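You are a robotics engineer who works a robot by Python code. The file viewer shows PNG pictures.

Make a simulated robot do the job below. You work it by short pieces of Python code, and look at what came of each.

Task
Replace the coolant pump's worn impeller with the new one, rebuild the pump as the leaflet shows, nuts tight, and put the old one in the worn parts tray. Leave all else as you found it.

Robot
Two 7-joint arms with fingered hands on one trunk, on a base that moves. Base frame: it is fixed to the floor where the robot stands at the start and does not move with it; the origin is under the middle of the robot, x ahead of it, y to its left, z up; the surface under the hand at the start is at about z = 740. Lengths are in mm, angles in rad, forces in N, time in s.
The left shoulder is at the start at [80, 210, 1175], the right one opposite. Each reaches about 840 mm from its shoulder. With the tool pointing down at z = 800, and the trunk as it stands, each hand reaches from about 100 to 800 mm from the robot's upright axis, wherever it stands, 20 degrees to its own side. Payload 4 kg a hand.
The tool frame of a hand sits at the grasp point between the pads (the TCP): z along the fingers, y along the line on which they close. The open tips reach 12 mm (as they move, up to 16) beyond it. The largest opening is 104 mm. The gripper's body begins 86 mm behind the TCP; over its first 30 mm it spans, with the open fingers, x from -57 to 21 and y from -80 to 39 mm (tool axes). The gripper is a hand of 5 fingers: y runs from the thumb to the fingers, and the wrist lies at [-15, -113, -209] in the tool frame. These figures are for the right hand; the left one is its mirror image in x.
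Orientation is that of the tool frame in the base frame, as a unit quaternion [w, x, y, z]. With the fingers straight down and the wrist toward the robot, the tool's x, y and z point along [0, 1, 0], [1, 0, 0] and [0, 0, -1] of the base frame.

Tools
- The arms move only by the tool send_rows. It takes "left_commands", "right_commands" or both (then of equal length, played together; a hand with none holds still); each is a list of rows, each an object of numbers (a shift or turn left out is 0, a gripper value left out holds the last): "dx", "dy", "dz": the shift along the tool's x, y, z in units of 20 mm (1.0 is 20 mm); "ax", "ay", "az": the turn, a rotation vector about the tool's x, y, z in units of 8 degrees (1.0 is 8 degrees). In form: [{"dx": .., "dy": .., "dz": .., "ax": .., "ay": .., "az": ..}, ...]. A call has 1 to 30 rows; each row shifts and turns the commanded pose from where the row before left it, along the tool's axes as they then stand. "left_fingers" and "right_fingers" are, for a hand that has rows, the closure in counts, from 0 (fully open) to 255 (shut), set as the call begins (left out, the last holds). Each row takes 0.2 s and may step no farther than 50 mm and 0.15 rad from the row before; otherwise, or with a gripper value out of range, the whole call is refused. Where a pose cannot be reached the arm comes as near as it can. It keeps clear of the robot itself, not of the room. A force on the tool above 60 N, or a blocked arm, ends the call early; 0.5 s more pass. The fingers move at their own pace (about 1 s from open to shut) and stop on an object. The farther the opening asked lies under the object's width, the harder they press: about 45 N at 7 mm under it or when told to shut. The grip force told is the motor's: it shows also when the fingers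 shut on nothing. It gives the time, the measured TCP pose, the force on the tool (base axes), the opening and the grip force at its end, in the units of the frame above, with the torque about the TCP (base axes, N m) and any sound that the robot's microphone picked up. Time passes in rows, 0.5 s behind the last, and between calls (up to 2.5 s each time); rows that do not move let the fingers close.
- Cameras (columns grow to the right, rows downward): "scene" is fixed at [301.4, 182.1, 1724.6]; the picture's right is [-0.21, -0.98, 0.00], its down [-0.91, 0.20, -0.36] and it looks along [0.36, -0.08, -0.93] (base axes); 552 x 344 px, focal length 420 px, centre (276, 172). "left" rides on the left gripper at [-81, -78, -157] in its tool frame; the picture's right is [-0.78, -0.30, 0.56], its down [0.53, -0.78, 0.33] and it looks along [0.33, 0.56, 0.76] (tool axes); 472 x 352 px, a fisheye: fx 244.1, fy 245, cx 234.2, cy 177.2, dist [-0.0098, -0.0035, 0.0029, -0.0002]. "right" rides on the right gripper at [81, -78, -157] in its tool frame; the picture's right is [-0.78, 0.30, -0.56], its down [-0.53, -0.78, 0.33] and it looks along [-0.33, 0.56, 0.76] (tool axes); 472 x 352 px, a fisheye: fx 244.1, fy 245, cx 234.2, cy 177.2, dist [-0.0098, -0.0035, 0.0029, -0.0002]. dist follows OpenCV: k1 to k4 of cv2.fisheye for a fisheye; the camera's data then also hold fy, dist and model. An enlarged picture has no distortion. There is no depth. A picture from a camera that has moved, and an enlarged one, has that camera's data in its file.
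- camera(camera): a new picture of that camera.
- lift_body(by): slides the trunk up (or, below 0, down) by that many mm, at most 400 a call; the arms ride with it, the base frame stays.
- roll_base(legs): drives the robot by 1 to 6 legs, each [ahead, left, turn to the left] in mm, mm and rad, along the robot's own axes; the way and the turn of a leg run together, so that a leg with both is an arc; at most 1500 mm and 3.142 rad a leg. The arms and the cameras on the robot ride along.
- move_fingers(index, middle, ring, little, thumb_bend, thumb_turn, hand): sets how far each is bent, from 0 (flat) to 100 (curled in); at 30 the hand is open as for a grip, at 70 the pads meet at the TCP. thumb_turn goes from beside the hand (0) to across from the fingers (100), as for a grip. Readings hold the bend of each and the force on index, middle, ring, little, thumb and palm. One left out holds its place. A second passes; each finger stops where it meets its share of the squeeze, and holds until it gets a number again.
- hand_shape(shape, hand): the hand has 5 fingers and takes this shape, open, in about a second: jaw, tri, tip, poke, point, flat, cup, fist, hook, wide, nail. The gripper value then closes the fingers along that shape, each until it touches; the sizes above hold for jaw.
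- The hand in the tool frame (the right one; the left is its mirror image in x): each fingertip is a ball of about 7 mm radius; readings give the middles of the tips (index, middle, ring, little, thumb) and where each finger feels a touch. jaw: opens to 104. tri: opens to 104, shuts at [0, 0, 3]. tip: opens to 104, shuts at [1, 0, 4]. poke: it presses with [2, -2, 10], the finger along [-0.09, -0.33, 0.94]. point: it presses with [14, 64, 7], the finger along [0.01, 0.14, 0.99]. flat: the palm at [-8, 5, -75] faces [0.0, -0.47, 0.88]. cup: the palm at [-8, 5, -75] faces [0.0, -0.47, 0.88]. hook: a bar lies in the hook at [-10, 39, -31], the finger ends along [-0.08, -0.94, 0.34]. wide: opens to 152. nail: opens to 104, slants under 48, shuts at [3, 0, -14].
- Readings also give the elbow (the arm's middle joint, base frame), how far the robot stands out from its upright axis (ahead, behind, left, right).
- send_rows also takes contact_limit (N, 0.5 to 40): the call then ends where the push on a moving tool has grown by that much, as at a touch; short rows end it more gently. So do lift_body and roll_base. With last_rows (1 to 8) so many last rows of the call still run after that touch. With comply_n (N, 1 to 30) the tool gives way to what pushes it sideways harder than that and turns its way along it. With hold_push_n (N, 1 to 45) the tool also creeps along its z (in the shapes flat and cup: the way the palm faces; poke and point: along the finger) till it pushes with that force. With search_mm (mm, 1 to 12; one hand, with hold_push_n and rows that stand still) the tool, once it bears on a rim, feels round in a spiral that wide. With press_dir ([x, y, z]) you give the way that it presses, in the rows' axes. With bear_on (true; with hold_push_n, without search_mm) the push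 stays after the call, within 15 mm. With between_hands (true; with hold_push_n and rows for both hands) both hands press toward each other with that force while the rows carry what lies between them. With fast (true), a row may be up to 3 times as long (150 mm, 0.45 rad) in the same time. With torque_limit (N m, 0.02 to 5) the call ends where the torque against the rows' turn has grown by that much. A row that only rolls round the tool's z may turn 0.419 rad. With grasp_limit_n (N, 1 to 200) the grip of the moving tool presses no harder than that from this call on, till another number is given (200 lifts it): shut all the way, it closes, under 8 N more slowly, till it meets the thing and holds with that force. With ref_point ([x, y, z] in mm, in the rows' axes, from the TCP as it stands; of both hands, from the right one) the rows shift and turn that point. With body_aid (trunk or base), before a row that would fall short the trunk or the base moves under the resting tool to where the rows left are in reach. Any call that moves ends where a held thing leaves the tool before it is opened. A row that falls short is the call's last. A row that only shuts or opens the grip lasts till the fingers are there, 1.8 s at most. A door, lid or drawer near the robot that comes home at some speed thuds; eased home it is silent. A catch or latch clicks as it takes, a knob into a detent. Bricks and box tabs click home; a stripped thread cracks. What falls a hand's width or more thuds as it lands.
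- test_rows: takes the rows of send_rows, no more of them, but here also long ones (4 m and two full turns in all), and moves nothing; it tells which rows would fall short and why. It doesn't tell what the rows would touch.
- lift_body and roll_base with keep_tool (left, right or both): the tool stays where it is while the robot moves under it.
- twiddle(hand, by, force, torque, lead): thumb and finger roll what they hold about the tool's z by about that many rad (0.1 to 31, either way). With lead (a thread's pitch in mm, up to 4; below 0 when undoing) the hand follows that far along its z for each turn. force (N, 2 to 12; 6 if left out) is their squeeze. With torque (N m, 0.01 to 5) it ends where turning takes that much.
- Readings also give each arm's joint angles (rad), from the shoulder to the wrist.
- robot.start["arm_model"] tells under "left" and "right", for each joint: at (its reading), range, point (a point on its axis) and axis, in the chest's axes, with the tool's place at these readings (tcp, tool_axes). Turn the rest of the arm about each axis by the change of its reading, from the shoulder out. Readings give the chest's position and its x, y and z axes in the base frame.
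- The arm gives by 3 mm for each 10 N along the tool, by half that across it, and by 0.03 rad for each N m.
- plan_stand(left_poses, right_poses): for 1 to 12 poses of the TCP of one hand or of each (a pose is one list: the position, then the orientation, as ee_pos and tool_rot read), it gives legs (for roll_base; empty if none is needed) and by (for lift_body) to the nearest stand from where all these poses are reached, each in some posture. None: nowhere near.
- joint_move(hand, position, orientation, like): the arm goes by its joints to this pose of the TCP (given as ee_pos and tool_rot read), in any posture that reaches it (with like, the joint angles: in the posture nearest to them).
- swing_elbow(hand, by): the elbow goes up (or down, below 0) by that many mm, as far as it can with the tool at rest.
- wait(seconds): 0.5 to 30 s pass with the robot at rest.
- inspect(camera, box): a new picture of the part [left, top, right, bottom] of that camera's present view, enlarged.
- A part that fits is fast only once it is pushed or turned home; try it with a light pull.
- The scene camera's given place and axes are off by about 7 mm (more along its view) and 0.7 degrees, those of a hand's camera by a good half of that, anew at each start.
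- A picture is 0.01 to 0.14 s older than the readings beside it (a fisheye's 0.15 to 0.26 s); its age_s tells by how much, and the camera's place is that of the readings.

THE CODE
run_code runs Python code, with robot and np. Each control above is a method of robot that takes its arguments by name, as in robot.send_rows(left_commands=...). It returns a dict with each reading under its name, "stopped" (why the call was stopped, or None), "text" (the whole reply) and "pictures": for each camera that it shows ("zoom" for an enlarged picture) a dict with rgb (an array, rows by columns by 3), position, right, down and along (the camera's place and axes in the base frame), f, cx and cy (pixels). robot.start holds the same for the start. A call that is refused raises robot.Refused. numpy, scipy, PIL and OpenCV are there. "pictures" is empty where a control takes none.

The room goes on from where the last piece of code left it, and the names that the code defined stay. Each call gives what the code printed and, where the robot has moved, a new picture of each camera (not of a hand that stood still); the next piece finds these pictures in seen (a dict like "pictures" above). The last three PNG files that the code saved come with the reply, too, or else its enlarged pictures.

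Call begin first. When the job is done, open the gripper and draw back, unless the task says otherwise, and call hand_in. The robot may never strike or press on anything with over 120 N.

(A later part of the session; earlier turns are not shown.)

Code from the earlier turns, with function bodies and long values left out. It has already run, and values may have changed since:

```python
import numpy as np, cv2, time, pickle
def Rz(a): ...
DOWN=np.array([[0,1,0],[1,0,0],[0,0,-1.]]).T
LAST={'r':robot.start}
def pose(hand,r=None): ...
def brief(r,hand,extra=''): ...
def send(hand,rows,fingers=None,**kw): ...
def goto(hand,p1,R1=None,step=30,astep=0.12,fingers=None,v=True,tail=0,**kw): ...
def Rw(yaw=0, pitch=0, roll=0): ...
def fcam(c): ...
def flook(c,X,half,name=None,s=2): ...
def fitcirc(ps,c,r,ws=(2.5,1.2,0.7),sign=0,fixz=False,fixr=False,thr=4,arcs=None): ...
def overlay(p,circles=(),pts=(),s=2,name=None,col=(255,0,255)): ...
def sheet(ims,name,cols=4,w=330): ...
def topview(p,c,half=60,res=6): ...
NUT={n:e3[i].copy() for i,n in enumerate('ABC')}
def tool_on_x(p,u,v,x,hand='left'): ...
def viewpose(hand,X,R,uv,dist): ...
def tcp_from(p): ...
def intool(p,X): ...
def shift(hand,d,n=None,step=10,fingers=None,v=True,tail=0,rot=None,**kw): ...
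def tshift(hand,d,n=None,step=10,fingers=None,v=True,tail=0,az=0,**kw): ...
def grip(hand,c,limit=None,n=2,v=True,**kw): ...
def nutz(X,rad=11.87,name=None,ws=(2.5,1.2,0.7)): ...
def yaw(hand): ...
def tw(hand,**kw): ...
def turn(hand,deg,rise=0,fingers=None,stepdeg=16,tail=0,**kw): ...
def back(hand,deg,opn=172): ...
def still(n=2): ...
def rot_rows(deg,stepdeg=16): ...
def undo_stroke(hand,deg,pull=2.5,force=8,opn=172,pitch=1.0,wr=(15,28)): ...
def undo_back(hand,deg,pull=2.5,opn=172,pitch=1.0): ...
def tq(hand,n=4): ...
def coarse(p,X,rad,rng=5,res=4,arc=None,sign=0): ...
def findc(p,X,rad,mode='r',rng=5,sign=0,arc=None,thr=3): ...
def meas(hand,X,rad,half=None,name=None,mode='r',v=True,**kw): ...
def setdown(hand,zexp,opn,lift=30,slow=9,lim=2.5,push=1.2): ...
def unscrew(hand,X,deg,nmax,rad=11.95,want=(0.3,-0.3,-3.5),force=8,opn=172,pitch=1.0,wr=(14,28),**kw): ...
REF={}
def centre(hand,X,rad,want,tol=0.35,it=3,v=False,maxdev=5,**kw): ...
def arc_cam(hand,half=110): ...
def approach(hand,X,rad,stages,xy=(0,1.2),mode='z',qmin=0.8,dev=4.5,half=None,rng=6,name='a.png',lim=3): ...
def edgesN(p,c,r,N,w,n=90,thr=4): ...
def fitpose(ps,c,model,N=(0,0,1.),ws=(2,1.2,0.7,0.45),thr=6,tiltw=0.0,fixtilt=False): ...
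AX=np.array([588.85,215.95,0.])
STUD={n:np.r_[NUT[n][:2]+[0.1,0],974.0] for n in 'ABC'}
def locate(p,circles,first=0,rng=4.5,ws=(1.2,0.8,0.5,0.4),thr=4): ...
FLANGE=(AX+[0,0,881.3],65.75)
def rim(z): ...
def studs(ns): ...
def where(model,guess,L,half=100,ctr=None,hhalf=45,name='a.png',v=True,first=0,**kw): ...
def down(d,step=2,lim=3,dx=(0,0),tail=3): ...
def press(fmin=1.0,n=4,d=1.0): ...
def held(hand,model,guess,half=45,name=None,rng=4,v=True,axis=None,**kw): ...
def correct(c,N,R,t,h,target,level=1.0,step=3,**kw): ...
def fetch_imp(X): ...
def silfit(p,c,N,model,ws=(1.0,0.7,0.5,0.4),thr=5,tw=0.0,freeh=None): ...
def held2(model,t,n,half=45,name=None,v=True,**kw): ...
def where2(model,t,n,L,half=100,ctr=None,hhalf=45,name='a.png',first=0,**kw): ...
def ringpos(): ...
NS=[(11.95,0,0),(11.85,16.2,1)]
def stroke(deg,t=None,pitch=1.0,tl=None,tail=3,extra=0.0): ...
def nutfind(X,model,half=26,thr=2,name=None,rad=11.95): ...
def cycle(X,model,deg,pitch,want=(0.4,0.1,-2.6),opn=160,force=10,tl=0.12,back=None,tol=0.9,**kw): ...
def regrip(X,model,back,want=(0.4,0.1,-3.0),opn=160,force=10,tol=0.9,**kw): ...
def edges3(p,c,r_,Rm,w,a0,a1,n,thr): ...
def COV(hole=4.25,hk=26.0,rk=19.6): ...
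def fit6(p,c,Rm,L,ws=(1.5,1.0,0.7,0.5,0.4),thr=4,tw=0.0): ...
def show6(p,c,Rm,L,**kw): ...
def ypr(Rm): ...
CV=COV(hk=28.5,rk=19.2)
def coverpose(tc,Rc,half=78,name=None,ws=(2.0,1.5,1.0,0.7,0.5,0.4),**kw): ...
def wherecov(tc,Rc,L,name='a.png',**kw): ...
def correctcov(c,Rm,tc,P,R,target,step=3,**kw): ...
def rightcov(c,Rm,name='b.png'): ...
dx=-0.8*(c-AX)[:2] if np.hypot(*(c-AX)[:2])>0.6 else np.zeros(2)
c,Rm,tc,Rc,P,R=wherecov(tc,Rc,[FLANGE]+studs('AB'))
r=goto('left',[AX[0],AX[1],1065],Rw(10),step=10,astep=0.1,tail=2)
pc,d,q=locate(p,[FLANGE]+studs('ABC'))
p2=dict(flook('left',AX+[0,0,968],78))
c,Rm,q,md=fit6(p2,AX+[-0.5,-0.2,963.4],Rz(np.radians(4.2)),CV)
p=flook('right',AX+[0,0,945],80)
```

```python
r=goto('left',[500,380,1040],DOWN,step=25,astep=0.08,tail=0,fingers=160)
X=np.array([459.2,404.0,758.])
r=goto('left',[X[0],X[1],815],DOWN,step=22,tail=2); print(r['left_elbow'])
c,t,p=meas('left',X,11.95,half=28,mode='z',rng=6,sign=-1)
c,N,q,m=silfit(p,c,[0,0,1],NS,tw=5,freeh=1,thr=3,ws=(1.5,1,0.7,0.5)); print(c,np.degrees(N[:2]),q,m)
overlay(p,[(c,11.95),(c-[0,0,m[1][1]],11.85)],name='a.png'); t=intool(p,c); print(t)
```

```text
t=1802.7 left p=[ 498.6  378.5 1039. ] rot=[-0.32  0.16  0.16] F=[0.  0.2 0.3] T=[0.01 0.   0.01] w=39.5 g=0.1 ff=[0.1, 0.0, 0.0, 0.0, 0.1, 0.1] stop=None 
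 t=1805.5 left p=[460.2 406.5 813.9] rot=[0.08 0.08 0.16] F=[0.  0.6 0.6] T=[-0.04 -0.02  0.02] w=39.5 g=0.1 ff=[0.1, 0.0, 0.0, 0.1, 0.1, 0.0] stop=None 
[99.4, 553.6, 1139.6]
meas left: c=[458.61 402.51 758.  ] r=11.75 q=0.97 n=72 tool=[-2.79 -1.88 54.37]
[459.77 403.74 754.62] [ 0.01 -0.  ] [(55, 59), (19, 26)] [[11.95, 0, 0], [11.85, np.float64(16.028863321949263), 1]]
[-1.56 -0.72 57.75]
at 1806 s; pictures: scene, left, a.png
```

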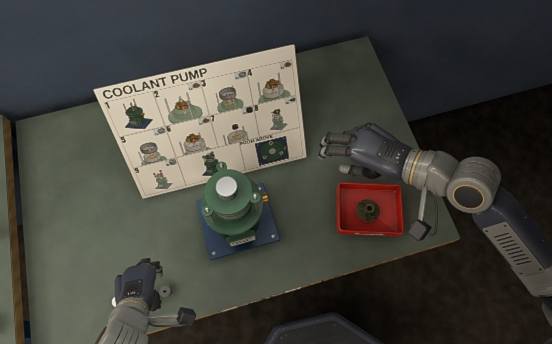

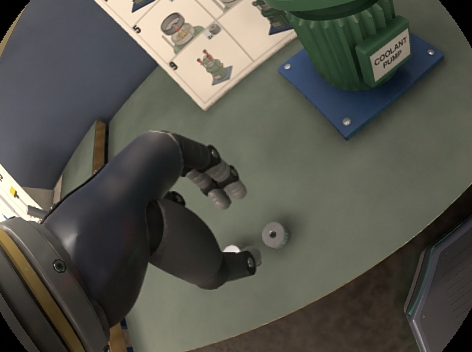

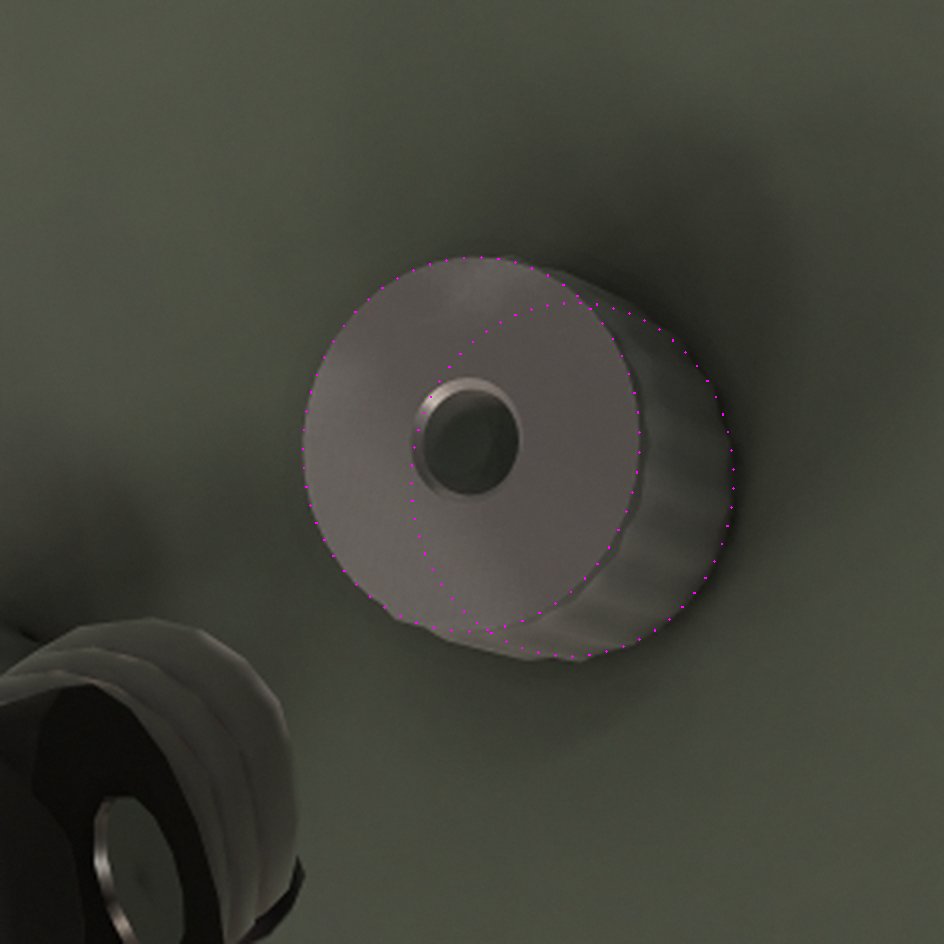

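```python
NT=[(11.95,0,0),(11.85,16.1,1)]
def nutsee(X,name=None,rng=3.5):
    p=flook('left',X,26); c0,r1,q,m=findc(p,X,11.9,'z',rng=rng,sign=-1)
    c,N,q2,mm=silfit(p,c0,[0,0,1],NT,tw=5,thr=3,ws=(1.0,0.7,0.5))
    t=intool(p,c); print('  nut z-mode',c0,round(r1,2),round(q,2),'outline',c,q2,'tool',t)
    im=overlay(p,[(c,11.95),(c-[0,0,16.1],11.85)],s=1,name=name)
    if q<0.6 or q2[0][0]<25 or np.linalg.norm(c-c0)>5: overlay(p,[(c0,r1)],name='bad.png'); raise Exception('bad fit')
    return c,t,im
def picknut(c,t):
    ims=[]
    for zt in (26,10,-1.8):
        r=tshift('left',t-[0.4,0.3,zt],step=6 if zt>20 else 3,contact_limit=3,tail=2,v=False)
        if r['stopped']: brief(r,'left'); raise Exception('stopped')
        c,t,im=nutsee(np.array([c[0],c[1],757.5])); ims.append(im)
    e=t-[0.4,0.3,-2.2]
    if np.abs(e).max()>1.0:
        r=tshift('left',e,tail=2,v=False); c,t,im=nutsee(np.array([c[0],c[1],757.5])); ims.append(im)
    r=grip('left',255,limit=10,n=4); print(r.get('left_touch'))
    assert 9<r['left_width']<24
    r=tshift('left',[0,0,-25],step=4,tail=3); print(r['left_mean force'],r.get('left_touch'))
    t,n,c,N,p,im=held2(NT,[0.5,0.4,t[2]],[0,0,1],half=26,thr=3,ws=(1.5,1,0.7,0.5,0.4)); ims.append(im)
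    sheet(ims,'a.png',3,480); return t,n
t,n=picknut(c,t)
```

```text
nut z-mode [459.55 404.39 757.5 ] 12.03 0.96 outline [459.08 403.95 758.56] [(49, 57), (17, 28)] tool [ 0.84  2.16 26.39]
  nut z-mode [459.36 402.9  757.5 ] 11.84 0.97 outline [460.02 403.62 756.01] [(54, 59), (17, 27)] tool [-0.02 -1.01  9.61]
  nut z-mode [459.46 403.81 757.5 ] 11.82 0.99 outline [460.27 404.68 755.85] [(53, 60), (15, 24)] tool [-0.12  1.39 -2.31]
  nut z-mode [461.15 404.24 757.5 ] 11.89 0.97 outline [461.56 404.73 756.61] [(52, 59), (13, 21)] tool [ 0.57  0.5  -2.4 ]
grip t=1813.3 left p=[457.3 404.2 754.4] rot=[0.08 0.08 0.16] F=[ 0.   0.2 -0.7] T=[ 0.02  0.02 -0.01] w=15.6 g=7.6 ff=[3.9, 2.3, 0.1, 0.0, 6.4, 0.1] stop=None 
   tips [[-8.6, 14.0, 3.8], [9.3, 12.5, 3.0], [25.3, -7.3, -60.6], [36.0, -6.9, -66.1], [0.7, -17.3, 3.0]]
[[-6.6, 10.1, 3.9], [5.2, 8.7, 3.4], None, None, [0.2, -11.7, 3.0]]
 t=1815.5 left p=[459.2 403.1 780.3] rot=[0.08 0.08 0.16] F=[ 0.8  0.3 -0.1] T=[0.02 0.02 0.  ] w=16.5 g=6.9 ff=[4.2, 2.3, 0.0, 0.0, 6.5, 0.0] stop=None 
[0.06, -0.16, -0.35] [[-7.4, 9.8, 5.1], [6.1, 7.9, 3.1], None, None, [-0.2, -11.2, 2.9]]
held2: tool [-0.57  0.2  -2.64] axis in tool [ 0.1  -1.41] tilt world [ 1.51 -0.3 ] [(47, 55), (18, 21)]
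at 1816 s; pictures: scene, left, a.png
```

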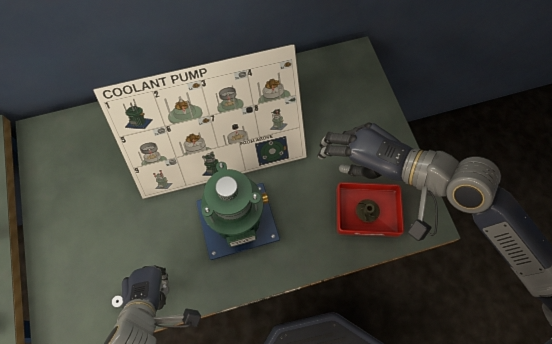

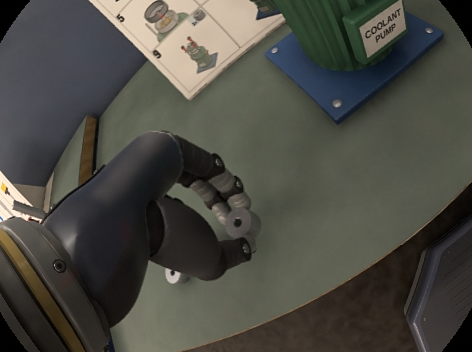

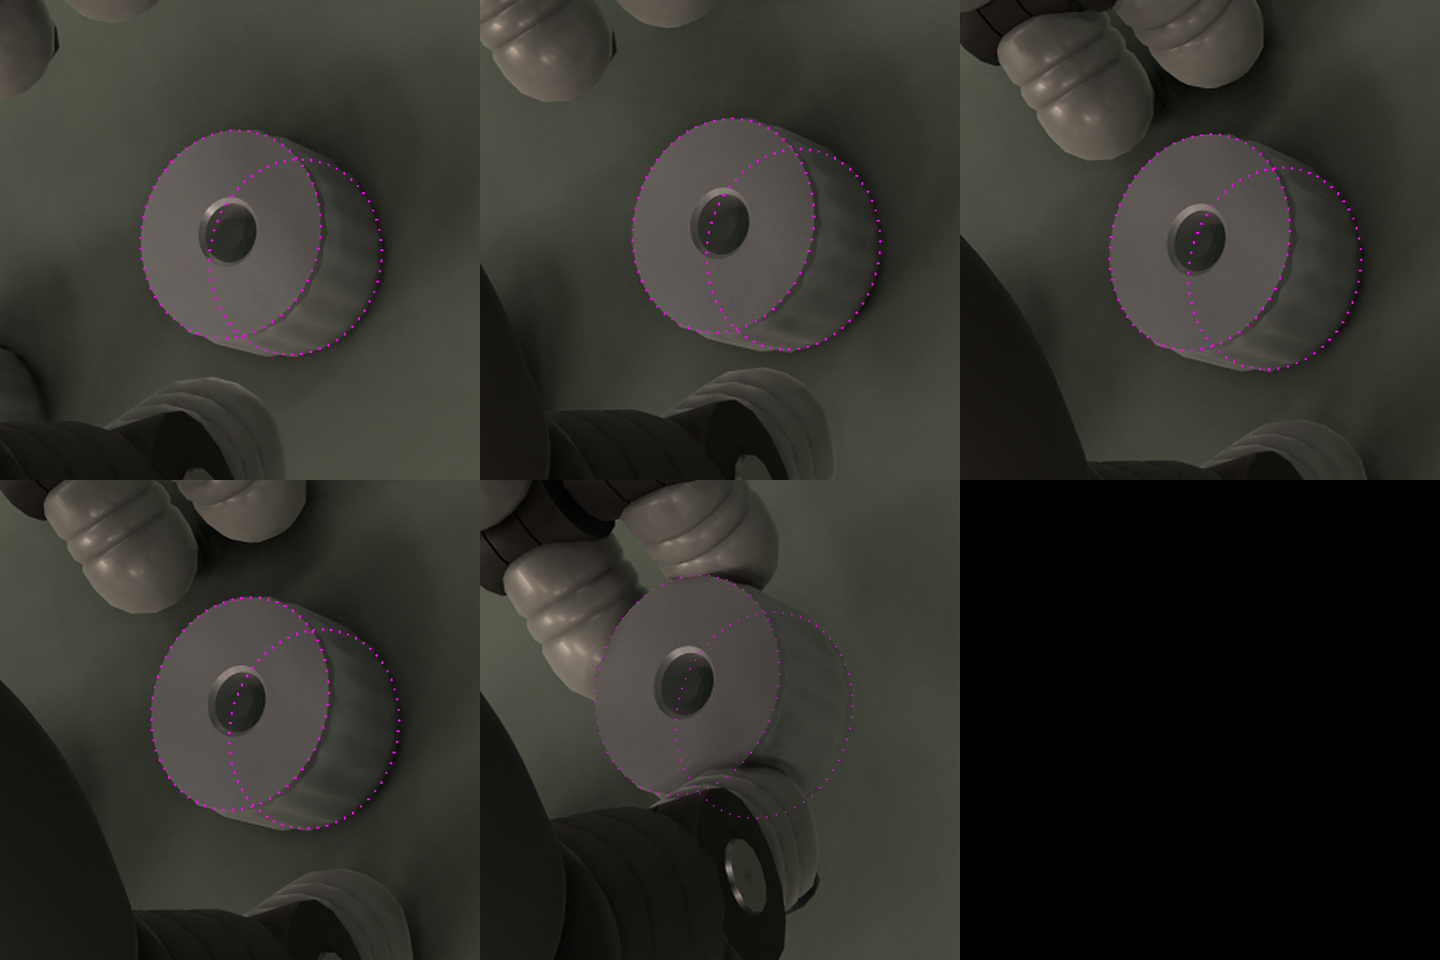

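```python
print(STUD,NUT)
CC=AX+[-0.65,0.1,963.2]
def lugc(k):
    a=np.radians(4.0+{'A':0,'B':-120,'C':120}[k]); return CC+54*np.array([np.cos(a),np.sin(a),0])
def studc(k):
    a=np.radians(4.24+{'A':0,'B':-120,'C':120}[k]); return AX+[54*np.cos(a),54*np.sin(a),974.]
def wherenut(k,t,n,free='ABC',name='a.png',**kw):
    L=[(CC,46.0),FLANGE]+[(lugc(j),10.5) for j in free]+[(studc(j),2.05) for j in free]
    p=flook('left',(AX+[0,0,945]+studc(k))/2,85); pc,d,q=locate(p,L)
    t1,n1,c,N,p2,im=held2(NT,t,n,half=26,thr=3,**kw); P,R=tcp_from(pc); c=P+R@t1; N=-R@n1
    p2=dict(p2); p2['position']=p2['position']-d
    im=overlay(p2,[(c,11.95,N),(c-16.1*N,11.85,N),(studc(k),2.05),(lugc(k),10.5)],s=1.6)
    sheet([overlay(pc,L,s=1.6),im],name,2,750)
    print('  nut top z',round(c[2],2),'bottom - stud tip',c-16.1*N-studc(k),'tilt',np.degrees(N[:2]),'| d',d,q)
    return c,N,t1,n1,P,R
r=goto('left',[480,390,1030],DOWN,step=22,tail=1)
S=studc('C')
r=goto('left',[S[0],S[1],1018],Rw(62),step=14,astep=0.08,tail=3); print(r['left_elbow'],r.get('left_touch'),r["left joints allow a turn about the tool's z of"])
c,N,t,n,P,R=wherenut('C',t,n,ws=(1.5,1,0.7,0.5,0.4))
```

```text
{'A': array([642.66, 219.94, 974.  ]), 'B': array([565.4 , 167.37, 974.  ]), 'C': array([558.48, 260.61, 974.  ])} {'A': array([642.56, 219.94, 979.42]), 'B': array([565.3 , 167.37, 979.43]), 'C': array([558.38, 260.61, 979.4 ])}
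 t=1818.5 left p=[ 479.7  387.4 1027.6] rot=[0.08 0.24 0.16] F=[ 0.   0.8 -0.5] T=[-0.01 -0.01 -0.03] w=15.4 g=7.1 ff=[4.2, 2.0, 0.1, 0.0, 5.9, 0.1] stop=None 
 t=1822.0 left p=[ 559.2  262.8 1020.1] rot=[ 0.09 -0.43 61.87] F=[-0.1  0.6 -1.2] T=[ 0.04  0.03 -0.06] w=15.4 g=6.9 ff=[4.2, 2.0, 0.0, 0.0, 5.9, 0.1] stop=None 
[418.9, 451.2, 1304.3] [[-7.3, 10.0, 3.8], [5.5, 8.1, 3.6], None, None, [0.4, -12.0, 3.2]] [0.349, -0.873]
held2: tool [-0.35 -0.22 -2.43] axis in tool [-0.37 -0.81] tilt world [-0.14  0.64] [(50, 56), (18, 23)]
  nut top z 1022.6 bottom - stud tip [ 1.7   1.05 32.5 ] tilt [-0.14  0.64] | d [-1.55  0.82 -0.33] [(94, 102), (31, 42), (85, 94), (96, 100), (86, 93), (9, 16), (19, 30), (19, 23)]
at 1822 s; pictures: scene, left, a.png
```

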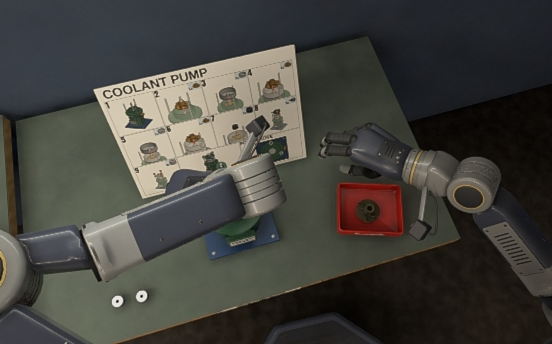

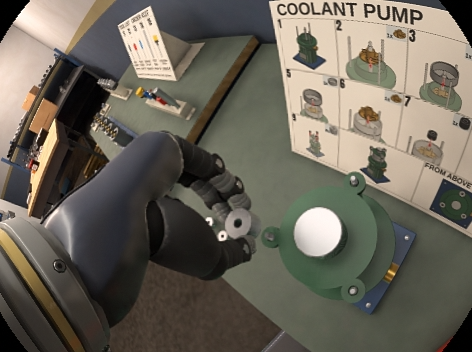

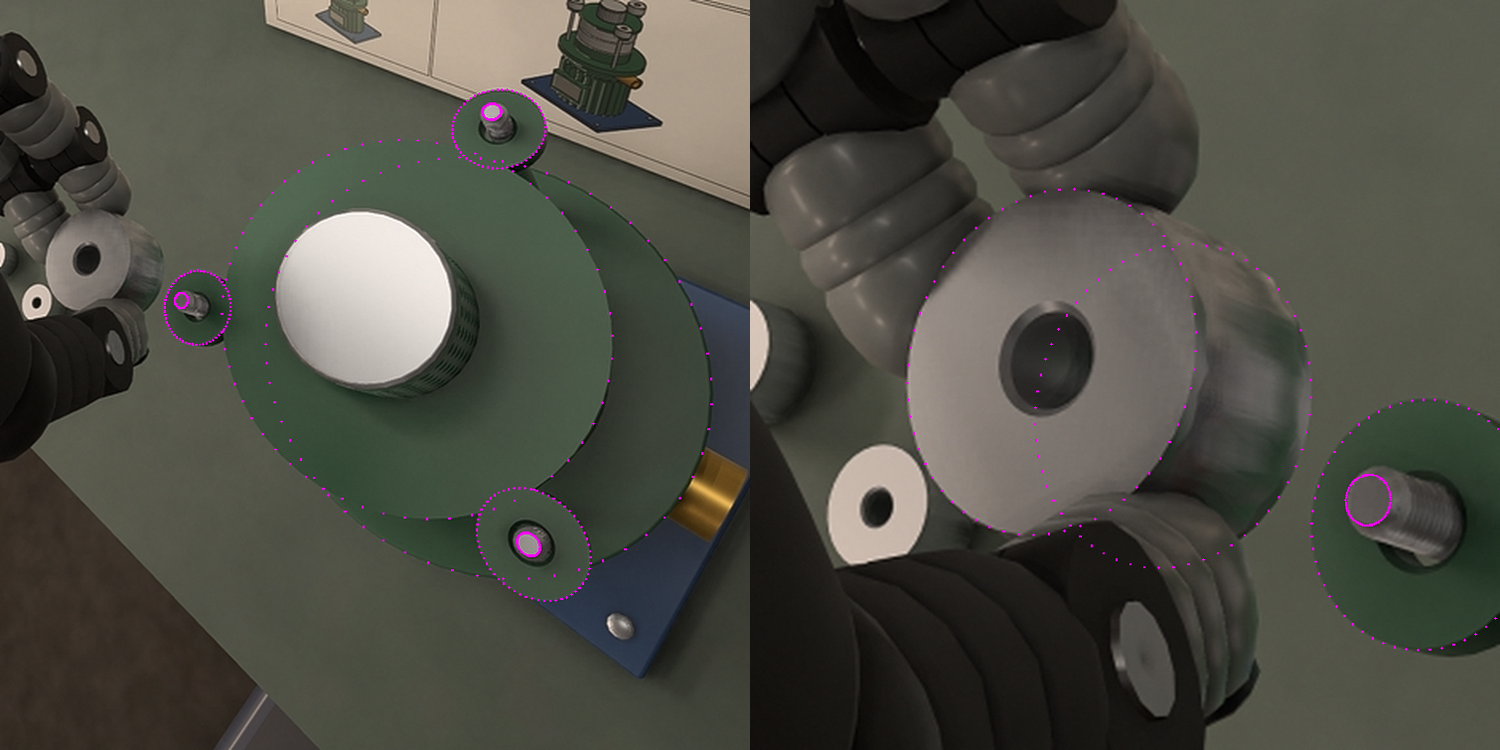

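```python
r=correct(c,N,R,t,16.1,S+[0,0,4.5],level=0,contact_limit=3); brief(r,'left')
c,N,t,n,P,R=wherenut('C',t,n)
e=c-16.1*N-S
if np.hypot(*e[:2])>0.6:
    r=shift('left',[-e[0],-e[1],-max(0,e[2]-2.5)],tail=3,v=False)
    c,N,t,n,P,R=wherenut('C',t,n)
p=flook('right',S+[0,0,3],28,name='b.png')
```

```text
t=1824.6 left p=[558.1 260.5 991.7] rot=[ 0.   -0.34 61.87] F=[ 0.4  0.7 -0.4] T=[ 0.    0.   -0.01] w=15.3 g=7.3 ff=[4.4, 1.9, 0.0, 0.0, 5.7, 0.0] stop=None 
held2: tool [-0.11 -0.35 -2.16] axis in tool [ 0.43 -0.32] tilt world [ 0.27 -0.15] [(46, 50), (19, 22)]
  nut top z 993.81 bottom - stud tip [-1.1  -0.35  3.71] tilt [ 0.27 -0.15] | d [-1.82 -0.51  1.89] [(100, 106), (27, 45), (89, 91), (95, 100), (62, 74), (19, 29), (20, 27), (6, 6)]
held2: tool [-0.04 -0.29 -2.05] axis in tool [ 0.46 -0.23] tilt world [ 0.32 -0.17] [(46, 50), (18, 24)]
  nut top z 993.28 bottom - stud tip [ 0.45 -0.24  3.18] tilt [ 0.32 -0.17] | d [-1.54 -0.14  0.92] [(96, 101), (25, 43), (79, 93), (96, 100), (49, 61), (26, 29), (22, 28), (3, 6)]
at 1826 s; pictures: scene, left, a.png, b.png
```

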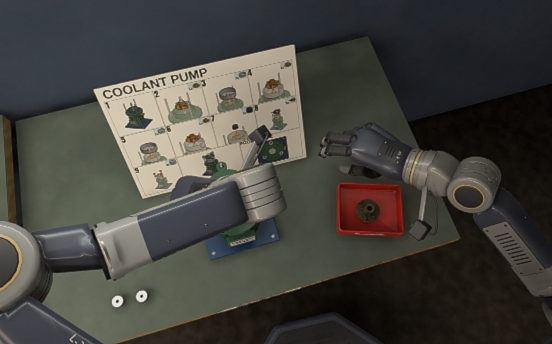

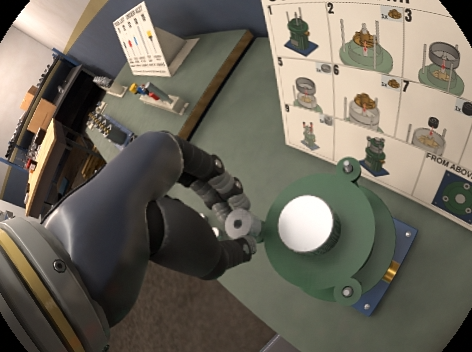

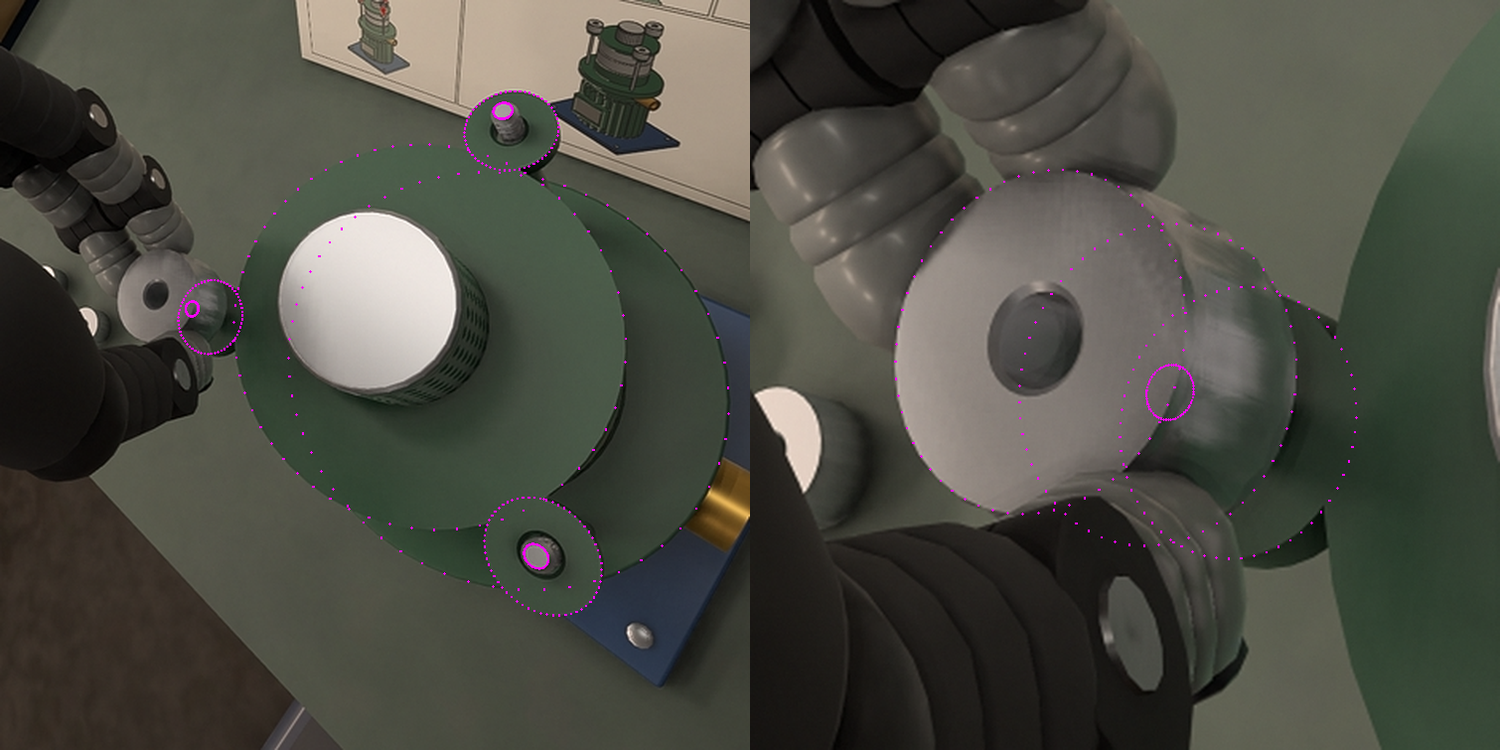

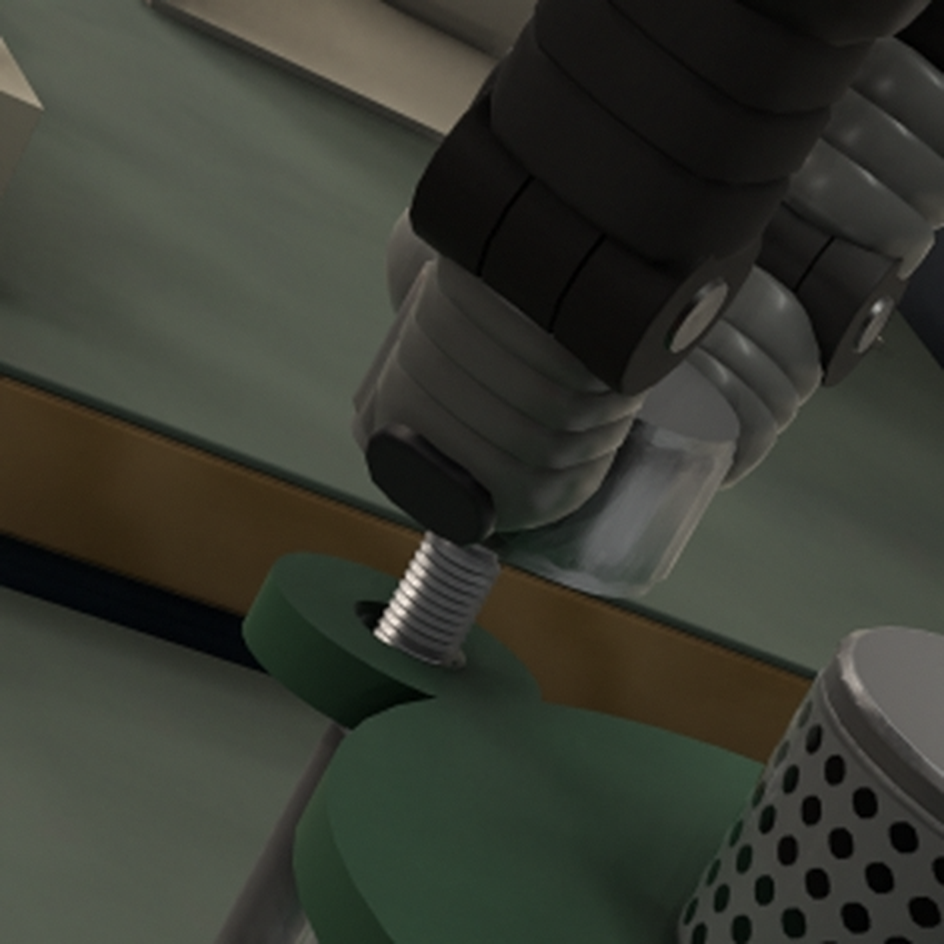

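```python
def seatnut(k,e,t,n,free):
    r=shift('left',[-0.7*e[0],-0.7*e[1],-max(0.5,e[2]-1.0)],tail=3,v=False); print(r['left_mean force'],pose('left')[0])
    for i in range(10):
        r=shift('left',[0,0,-1.2],tail=3,v=False); f=r['left_mean force']; print(f,pose('left')[0],r['left_width'])
        if f[2]>1.2 or np.hypot(*f[:2])>3.5: break
    return wherenut(k,t,n,free=free)
c,N,t,n,P,R=seatnut('C',c-16.1*N-S,t,n,'AB')
p=flook('right',S+[0,0,0],28,name='b.png')
```

```text
[0.2, -0.04, -0.28] [558.9 260.5 989.7]
[-0.05, 0.39, -0.64] [558.3 260.6 987.6] 14.5
[0.05, 0.25, -0.06] [557.2 260.3 986.4] 14.5
[0.08, 0.27, -0.42] [557.4 261.6 985. ] 14.5
[-0.13, -0.08, -0.2] [557.9 260.4 983.2] 14.6
[0.1, 0.37, -0.34] [557.5 260.9 982.3] 14.4
[0.13, 0.06, -0.67] [558.1 260.4 981.6] 14.3
[-0.93, 0.0, 0.34] [558.9 261.1 980.9] 14.3
[-0.79, 0.34, 2.43] [557.4 260.6 979.8] 15.3
held2: tool [-0.21 -0.54 -3.04] axis in tool [-0.24 -0.23] tilt world [-0.35  0.07] [(53, 57), (20, 23)]
  nut top z 982.64 bottom - stud tip [-0.01  0.34 -7.46] tilt [-0.35  0.07] | d [-0.96 -0.61  0.3 ] [(101, 105), (35, 43), (92, 94), (94, 99), (11, 22), (21, 30)]
at 1834 s; pictures: scene, left, a.png, b.png
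```

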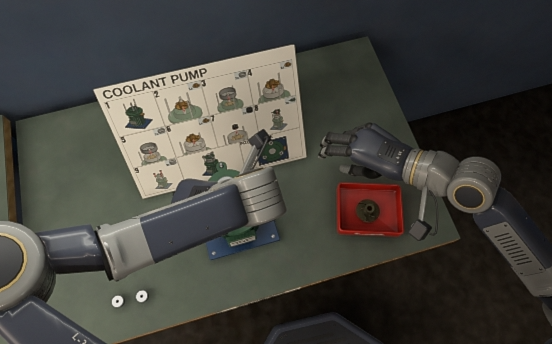

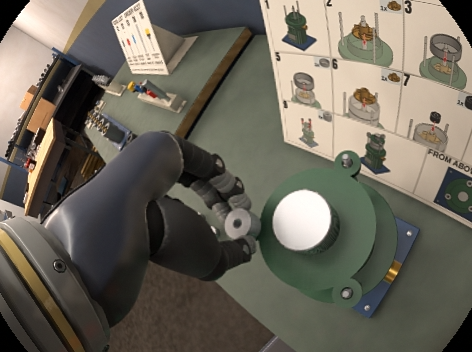

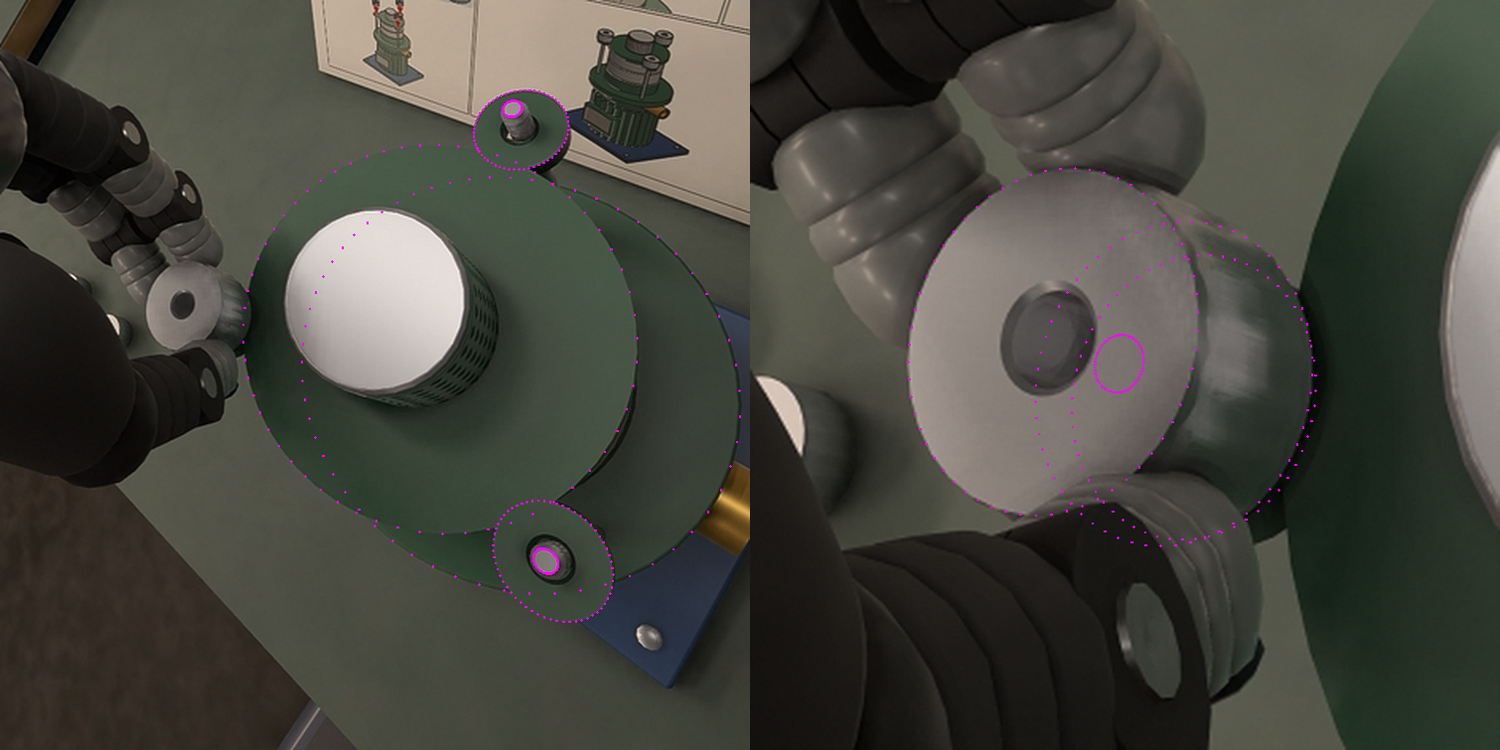

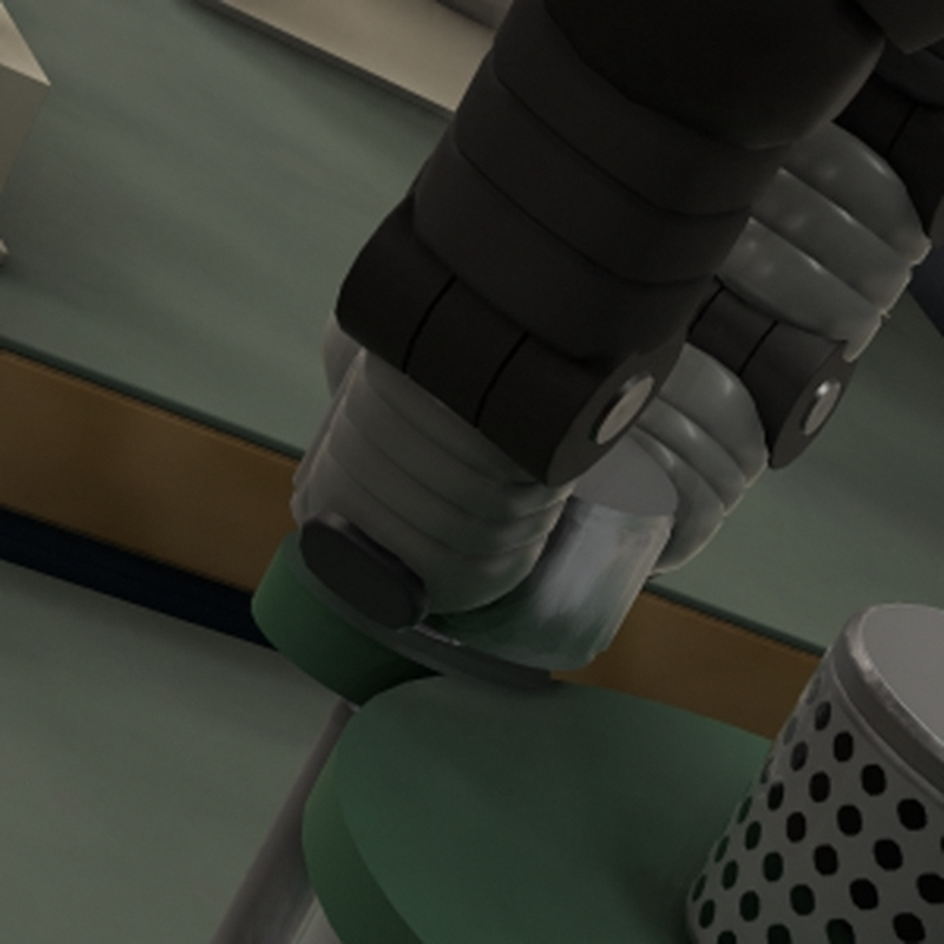

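```python
def nutfind2(X,name=None):
    for k in range(3):
        p=flook('left',X,26); c,r1,q,m=findc(p,X,11.93,'z',rng=3.5)
        if q>0.6 and abs(r1-11.93)<0.4 and np.linalg.norm(c[:2]-X[:2])<4.2: break
    else:
        overlay(p,[(c,r1)],name='bad.png'); raise Exception(f'bad fit {q} {c} {r1}')
    c2,N,q2,mm=silfit(p,c,[0,0,1],NT,tw=5,thr=3,ws=(0.8,0.6,0.45))
    ok=q2[0][0]>30 and np.linalg.norm(c2-c)<3.5
    c3=(c2+c)/2 if ok else c
    LAST['im']=overlay(p,[(c3,11.95),(c3-[0,0,16.1],11.85)],s=1,name=name)
    return c3,intool(p,c3),ok
def regrip2(X,back,want=(0.3,0.1,-2.0),opn=165,force=10,tol=0.95,v=True):
    grip('left',opn,v=False,n=1)
    if back:
        r=send('left',rot_rows(back,20)+still(2))
        if r['stopped']: raise Exception(r['stopped'])
    for i in range(3):
        c,t,ok=nutfind2(X); e=t-np.array(want)
        if np.abs(e).max()<tol or i==2: break
        r=tshift('left',e,v=False,tail=2)
    r=grip('left',255,limit=force,v=False,n=2); f=r.get('left_mean force')
    if v: print('  z',round(c[2],1),'t',t,ok,'w',r['left_width'],'F',f,end=' | ')
    if not 8<r['left_width']<26 or np.linalg.norm(f)>5: raise Exception('grip looks wrong')
    return c,t
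TOT={}
def rundown(k,deg,nmax,y0,Tstop=0.06):
    X=studc(k); ims=[]
    for i in range(nmax):
        X[2]=max(979.4,ZN[k]-TOT[k]/360)
        regrip2(X,y0-yaw('left'))
        r=stroke(deg,None,1.0,tl=0.12); TOT[k]+=deg
        if np.linalg.norm(r.get('left_mean force',r['left_wrist_force']))>9: print('high force'); return False
        if r['stopped'] or r['left_torque'][2]>0.045:
            T=tq('left',5); print('      mean torque',T,'turns',round(TOT[k]/360,2))
            if T>Tstop or r['stopped']: return True
    print('turns',round(TOT[k]/360,2)); return False
ZN={'C':983.3}
im0=flook('right',S+[0,0,0],20)['rgb']
r=stroke(62,t,1.0,tl=0.12); TOT['C']=62
im1=flook('right',S+[0,0,0],20)['rgb']
done=rundown('C',63,5,63)
im2=flook('right',S+[0,0,0],20)['rgb']
sheet([im1,im2,LAST['im']],'a.png',3,500)
```

```text
stroke 62: yaw 0.1 F [0.74, -0.22, 1.7] T [-0.01, 0.0, -0.02] w 14.7 None 
  z 983.2 t [ 0.68 -0.41 -2.48] True w 14.8 F [0.12, -0.07, 0.26] | stroke 63: yaw 0.2 F [0.56, -0.23, -0.06] T [0.01, -0.05, 0.04] w 13.6 None 
  z 982.9 t [-0.22 -0.78 -2.69] True w 19.0 F [0.15, -0.04, 0.18] | stroke 63: yaw -0.6 F [2.78, -1.24, -0.15] T [-0.01, -0.06, 0.01] w 15.7 None 
  z 982.5 t [ 0.21  0.56 -2.98] True w 16.6 F [-0.06, 0.49, 0.07] | stroke 63: yaw 0.3 F [1.34, -0.16, 0.08] T [0.0, 0.01, -0.01] w 16.6 None 
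  z 981.9 t [ 0.05 -0.83 -2.42] True w 15.5 F [0.11, 0.06, -0.01] | stroke 63: yaw -0.2 F [1.46, -0.46, 0.14] T [0.04, -0.03, -0.03] w 13.3 None 
  z 982.4 t [-0.42 -0.58 -1.54] True w 14.2 F [0.35, 0.15, 0.02] | stroke 63: yaw -0.2 F [0.64, -2.48, 0.09] T [-0.02, -0.04, 0.02] w 12.3 None 
turns 1.05
at 1877 s; pictures: scene, left, a.png
```

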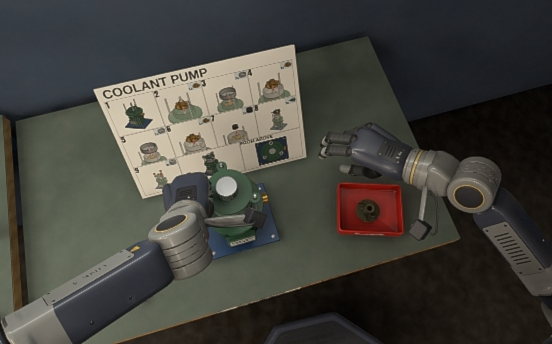

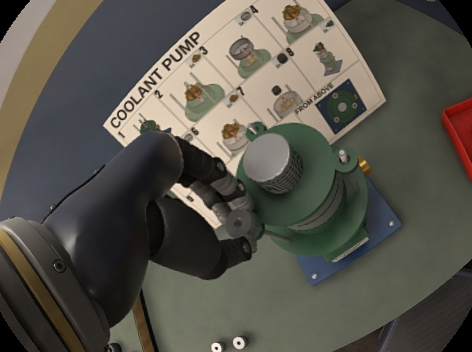

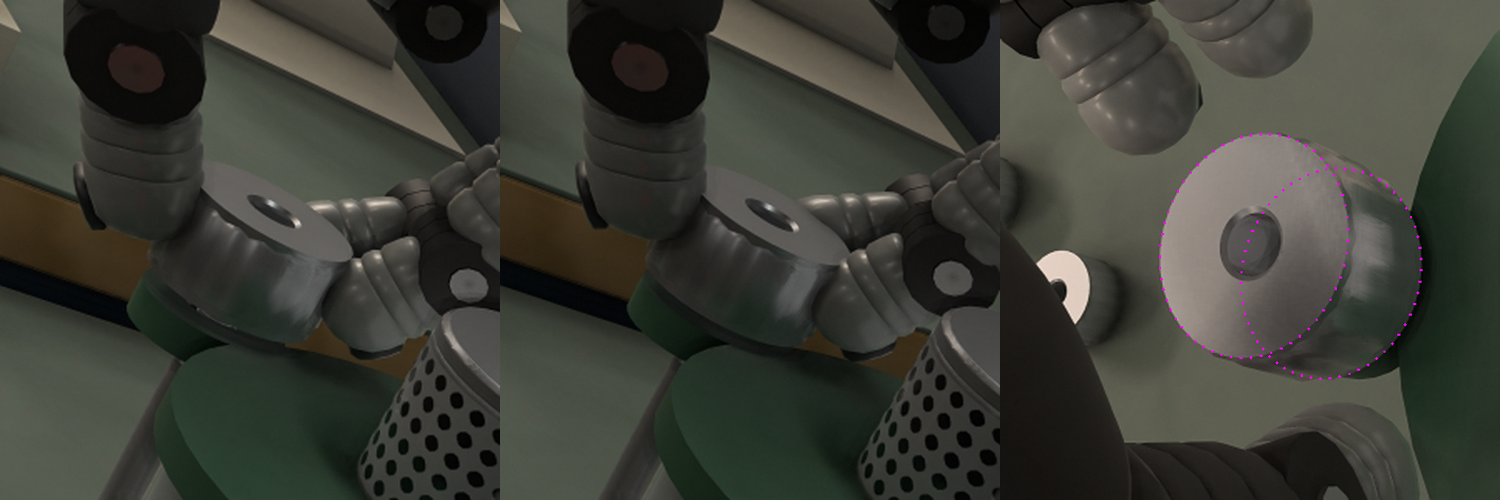

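```python
done=rundown('C',63,22,63); print(done)
im3=flook('right',S+[0,0,0],20)['rgb']
sheet([im1,im3,LAST['im']],'a.png',3,500)
```

```text
z 982.4 t [ 1.29  0.4  -1.1 ] True w 17.4 F [0.1, 0.01, 0.03] | stroke 63: yaw 0.2 F [1.56, -1.49, 0.23] T [-0.02, -0.03, 0.04] w 15.2 None 
  z 981.9 t [-0.4  -0.25 -2.82] True w 14.0 F [0.14, 0.34, 0.39] | stroke 63: yaw -0.2 F [2.12, 0.88, -0.18] T [0.02, -0.01, 0.01] w 15.9 None 
  z 981.5 t [ 0.91  0.25 -1.62] True w 16.7 F [-0.04, -0.38, -0.03] | stroke 63: yaw -0.3 F [-1.31, -2.92, 0.14] T [0.05, -0.02, 0.01] w 16.5 None 
  z 981.5 t [ 1.08  0.3  -2.2 ] True w 12.8 F [0.19, -0.07, 0.09] | stroke 63: yaw 0.2 F [0.02, -3.01, 0.45] T [-0.05, -0.07, 0.03] w 13.5 None 
  z 980.9 t [ 0.9   0.21 -2.56] True w 15.2 F [-0.36, 0.14, 0.26] | stroke 63: yaw 0.2 F [0.5, 1.15, -0.2] T [0.03, 0.0, 0.02] w 15.1 None 
  z 981.2 t [ 0.06 -0.37 -1.97] True w 14.6 F [0.26, 0.42, 0.42] | stroke 63: yaw -0.3 F [3.53, 0.5, -0.26] T [0.02, -0.07, 0.04] w 14.1 None 
  z 980.4 t [ 0.24 -0.6  -2.18] True w 14.7 F [-0.2, 0.41, -0.05] | stroke 63: yaw 0.2 F [1.25, -0.8, 0.11] T [0.01, -0.01, 0.02] w 15.8 None 
  z 980.8 t [-0.47 -0.49 -2.44] True w 16.0 F [-0.12, 0.37, 0.1] | stroke 63: yaw -0.6 F [3.28, 1.13, 0.18] T [-0.01, -0.01, 0.05] w 15.8 None 
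      mean torque 0.02 turns 2.45
  z 980.3 t [-0.11  0.53 -0.67] True w 12.9 F [0.35, 0.55, 0.26] | stroke 63: yaw 0.5 F [1.47, 0.44, 0.18] T [-0.04, -0.04, -0.01] w 13.0 None 
  z 979.8 t [-0.36 -0.19 -3.12] True w 14.1 F [0.14, 0.18, 0.24] | stroke 63: yaw -0.5 F [3.46, -0.38, 0.37] T [0.0, 0.0, 0.03] w 13.7 None 
  z 980.8 t [-0.23 -0.11 -1.82] True w 15.8 F [0.23, 0.21, 0.2] | stroke 63: yaw 0.3 F [1.76, 1.24, -1.27] T [0.01, 0.0, 0.03] w 13.2 None 
  z 980.6 t [ 1.04 -0.13 -1.21] True w 15.7 F [0.17, 0.05, 0.1] | stroke 63: yaw -0.2 F [2.69, -1.52, -0.07] T [0.0, -0.02, 0.0] w 15.0 None 
  z 980.1 t [ 0.41  0.14 -1.88] True w 16.3 F [0.34, 0.27, 0.3] | stroke 63: yaw 0.0 F [0.13, -0.93, 0.31] T [0.0, 0.0, 0.01] w 14.3 None 
  z 979.9 t [-0.31 -0.06 -2.33] True w 15.9 F [-0.29, -0.42, 0.3] | stroke 63: yaw 0.0 F [-0.36, -0.64, 0.15] T [0.01, 0.02, 0.01] w 14.6 None 
  z 979.7 t [-0.    0.11 -1.19] True w 15.4 F [0.02, -0.62, -0.13] | stroke 63: yaw 0.0 F [-0.26, 0.83, 0.08] T [-0.02, -0.03, -0.01] w 14.0 None 
  z 979.5 t [-0.75 -1.29 -2.59] True w 14.2 F [0.31, 0.55, 0.0] | stroke 63: yaw -0.6 F [5.04, 0.61, -0.04] T [0.0, -0.04, 0.02] w 13.6 None 
  z 979.6 t [ 0.23  0.19 -1.87] True w 16.9 F [0.04, 0.41, 0.28] | stroke 63: yaw 0.7 F [1.62, 0.38, -0.1] T [0.0, -0.02, 0.06] w 16.6 None 
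      mean torque 0.022 turns 4.02
  z 979.4 t [ 0.38  0.39 -1.32] True w 14.0 F [0.22, -0.13, 0.15] | stroke 63: yaw -0.2 F [0.71, -1.17, 0.98] T [0.01, 0.0, 0.03] w 14.4 None 
  z 979.5 t [ 0.88  0.52 -2.19] True w 13.5 F [0.04, 0.77, 0.12] | stroke 63: yaw 0.2 F [0.79, -1.17, -0.13] T [-0.01, -0.03, 0.04] w 12.0 None 
  z 979.3 t [ 0.87  0.81 -1.88] True w 17.8 F [-0.08, -0.05, 0.11] | stroke 63: yaw 0.5 F [-0.2, 0.0, 0.2] T [0.03, -0.05, 0.12] w 15.3 stopped in row 9 (left hand): the torque grew by the amount asked; the commanded pose is now the measured one 
      mean torque 0.098 turns 4.55
True
at 2053 s; pictures: scene, left, a.png
```

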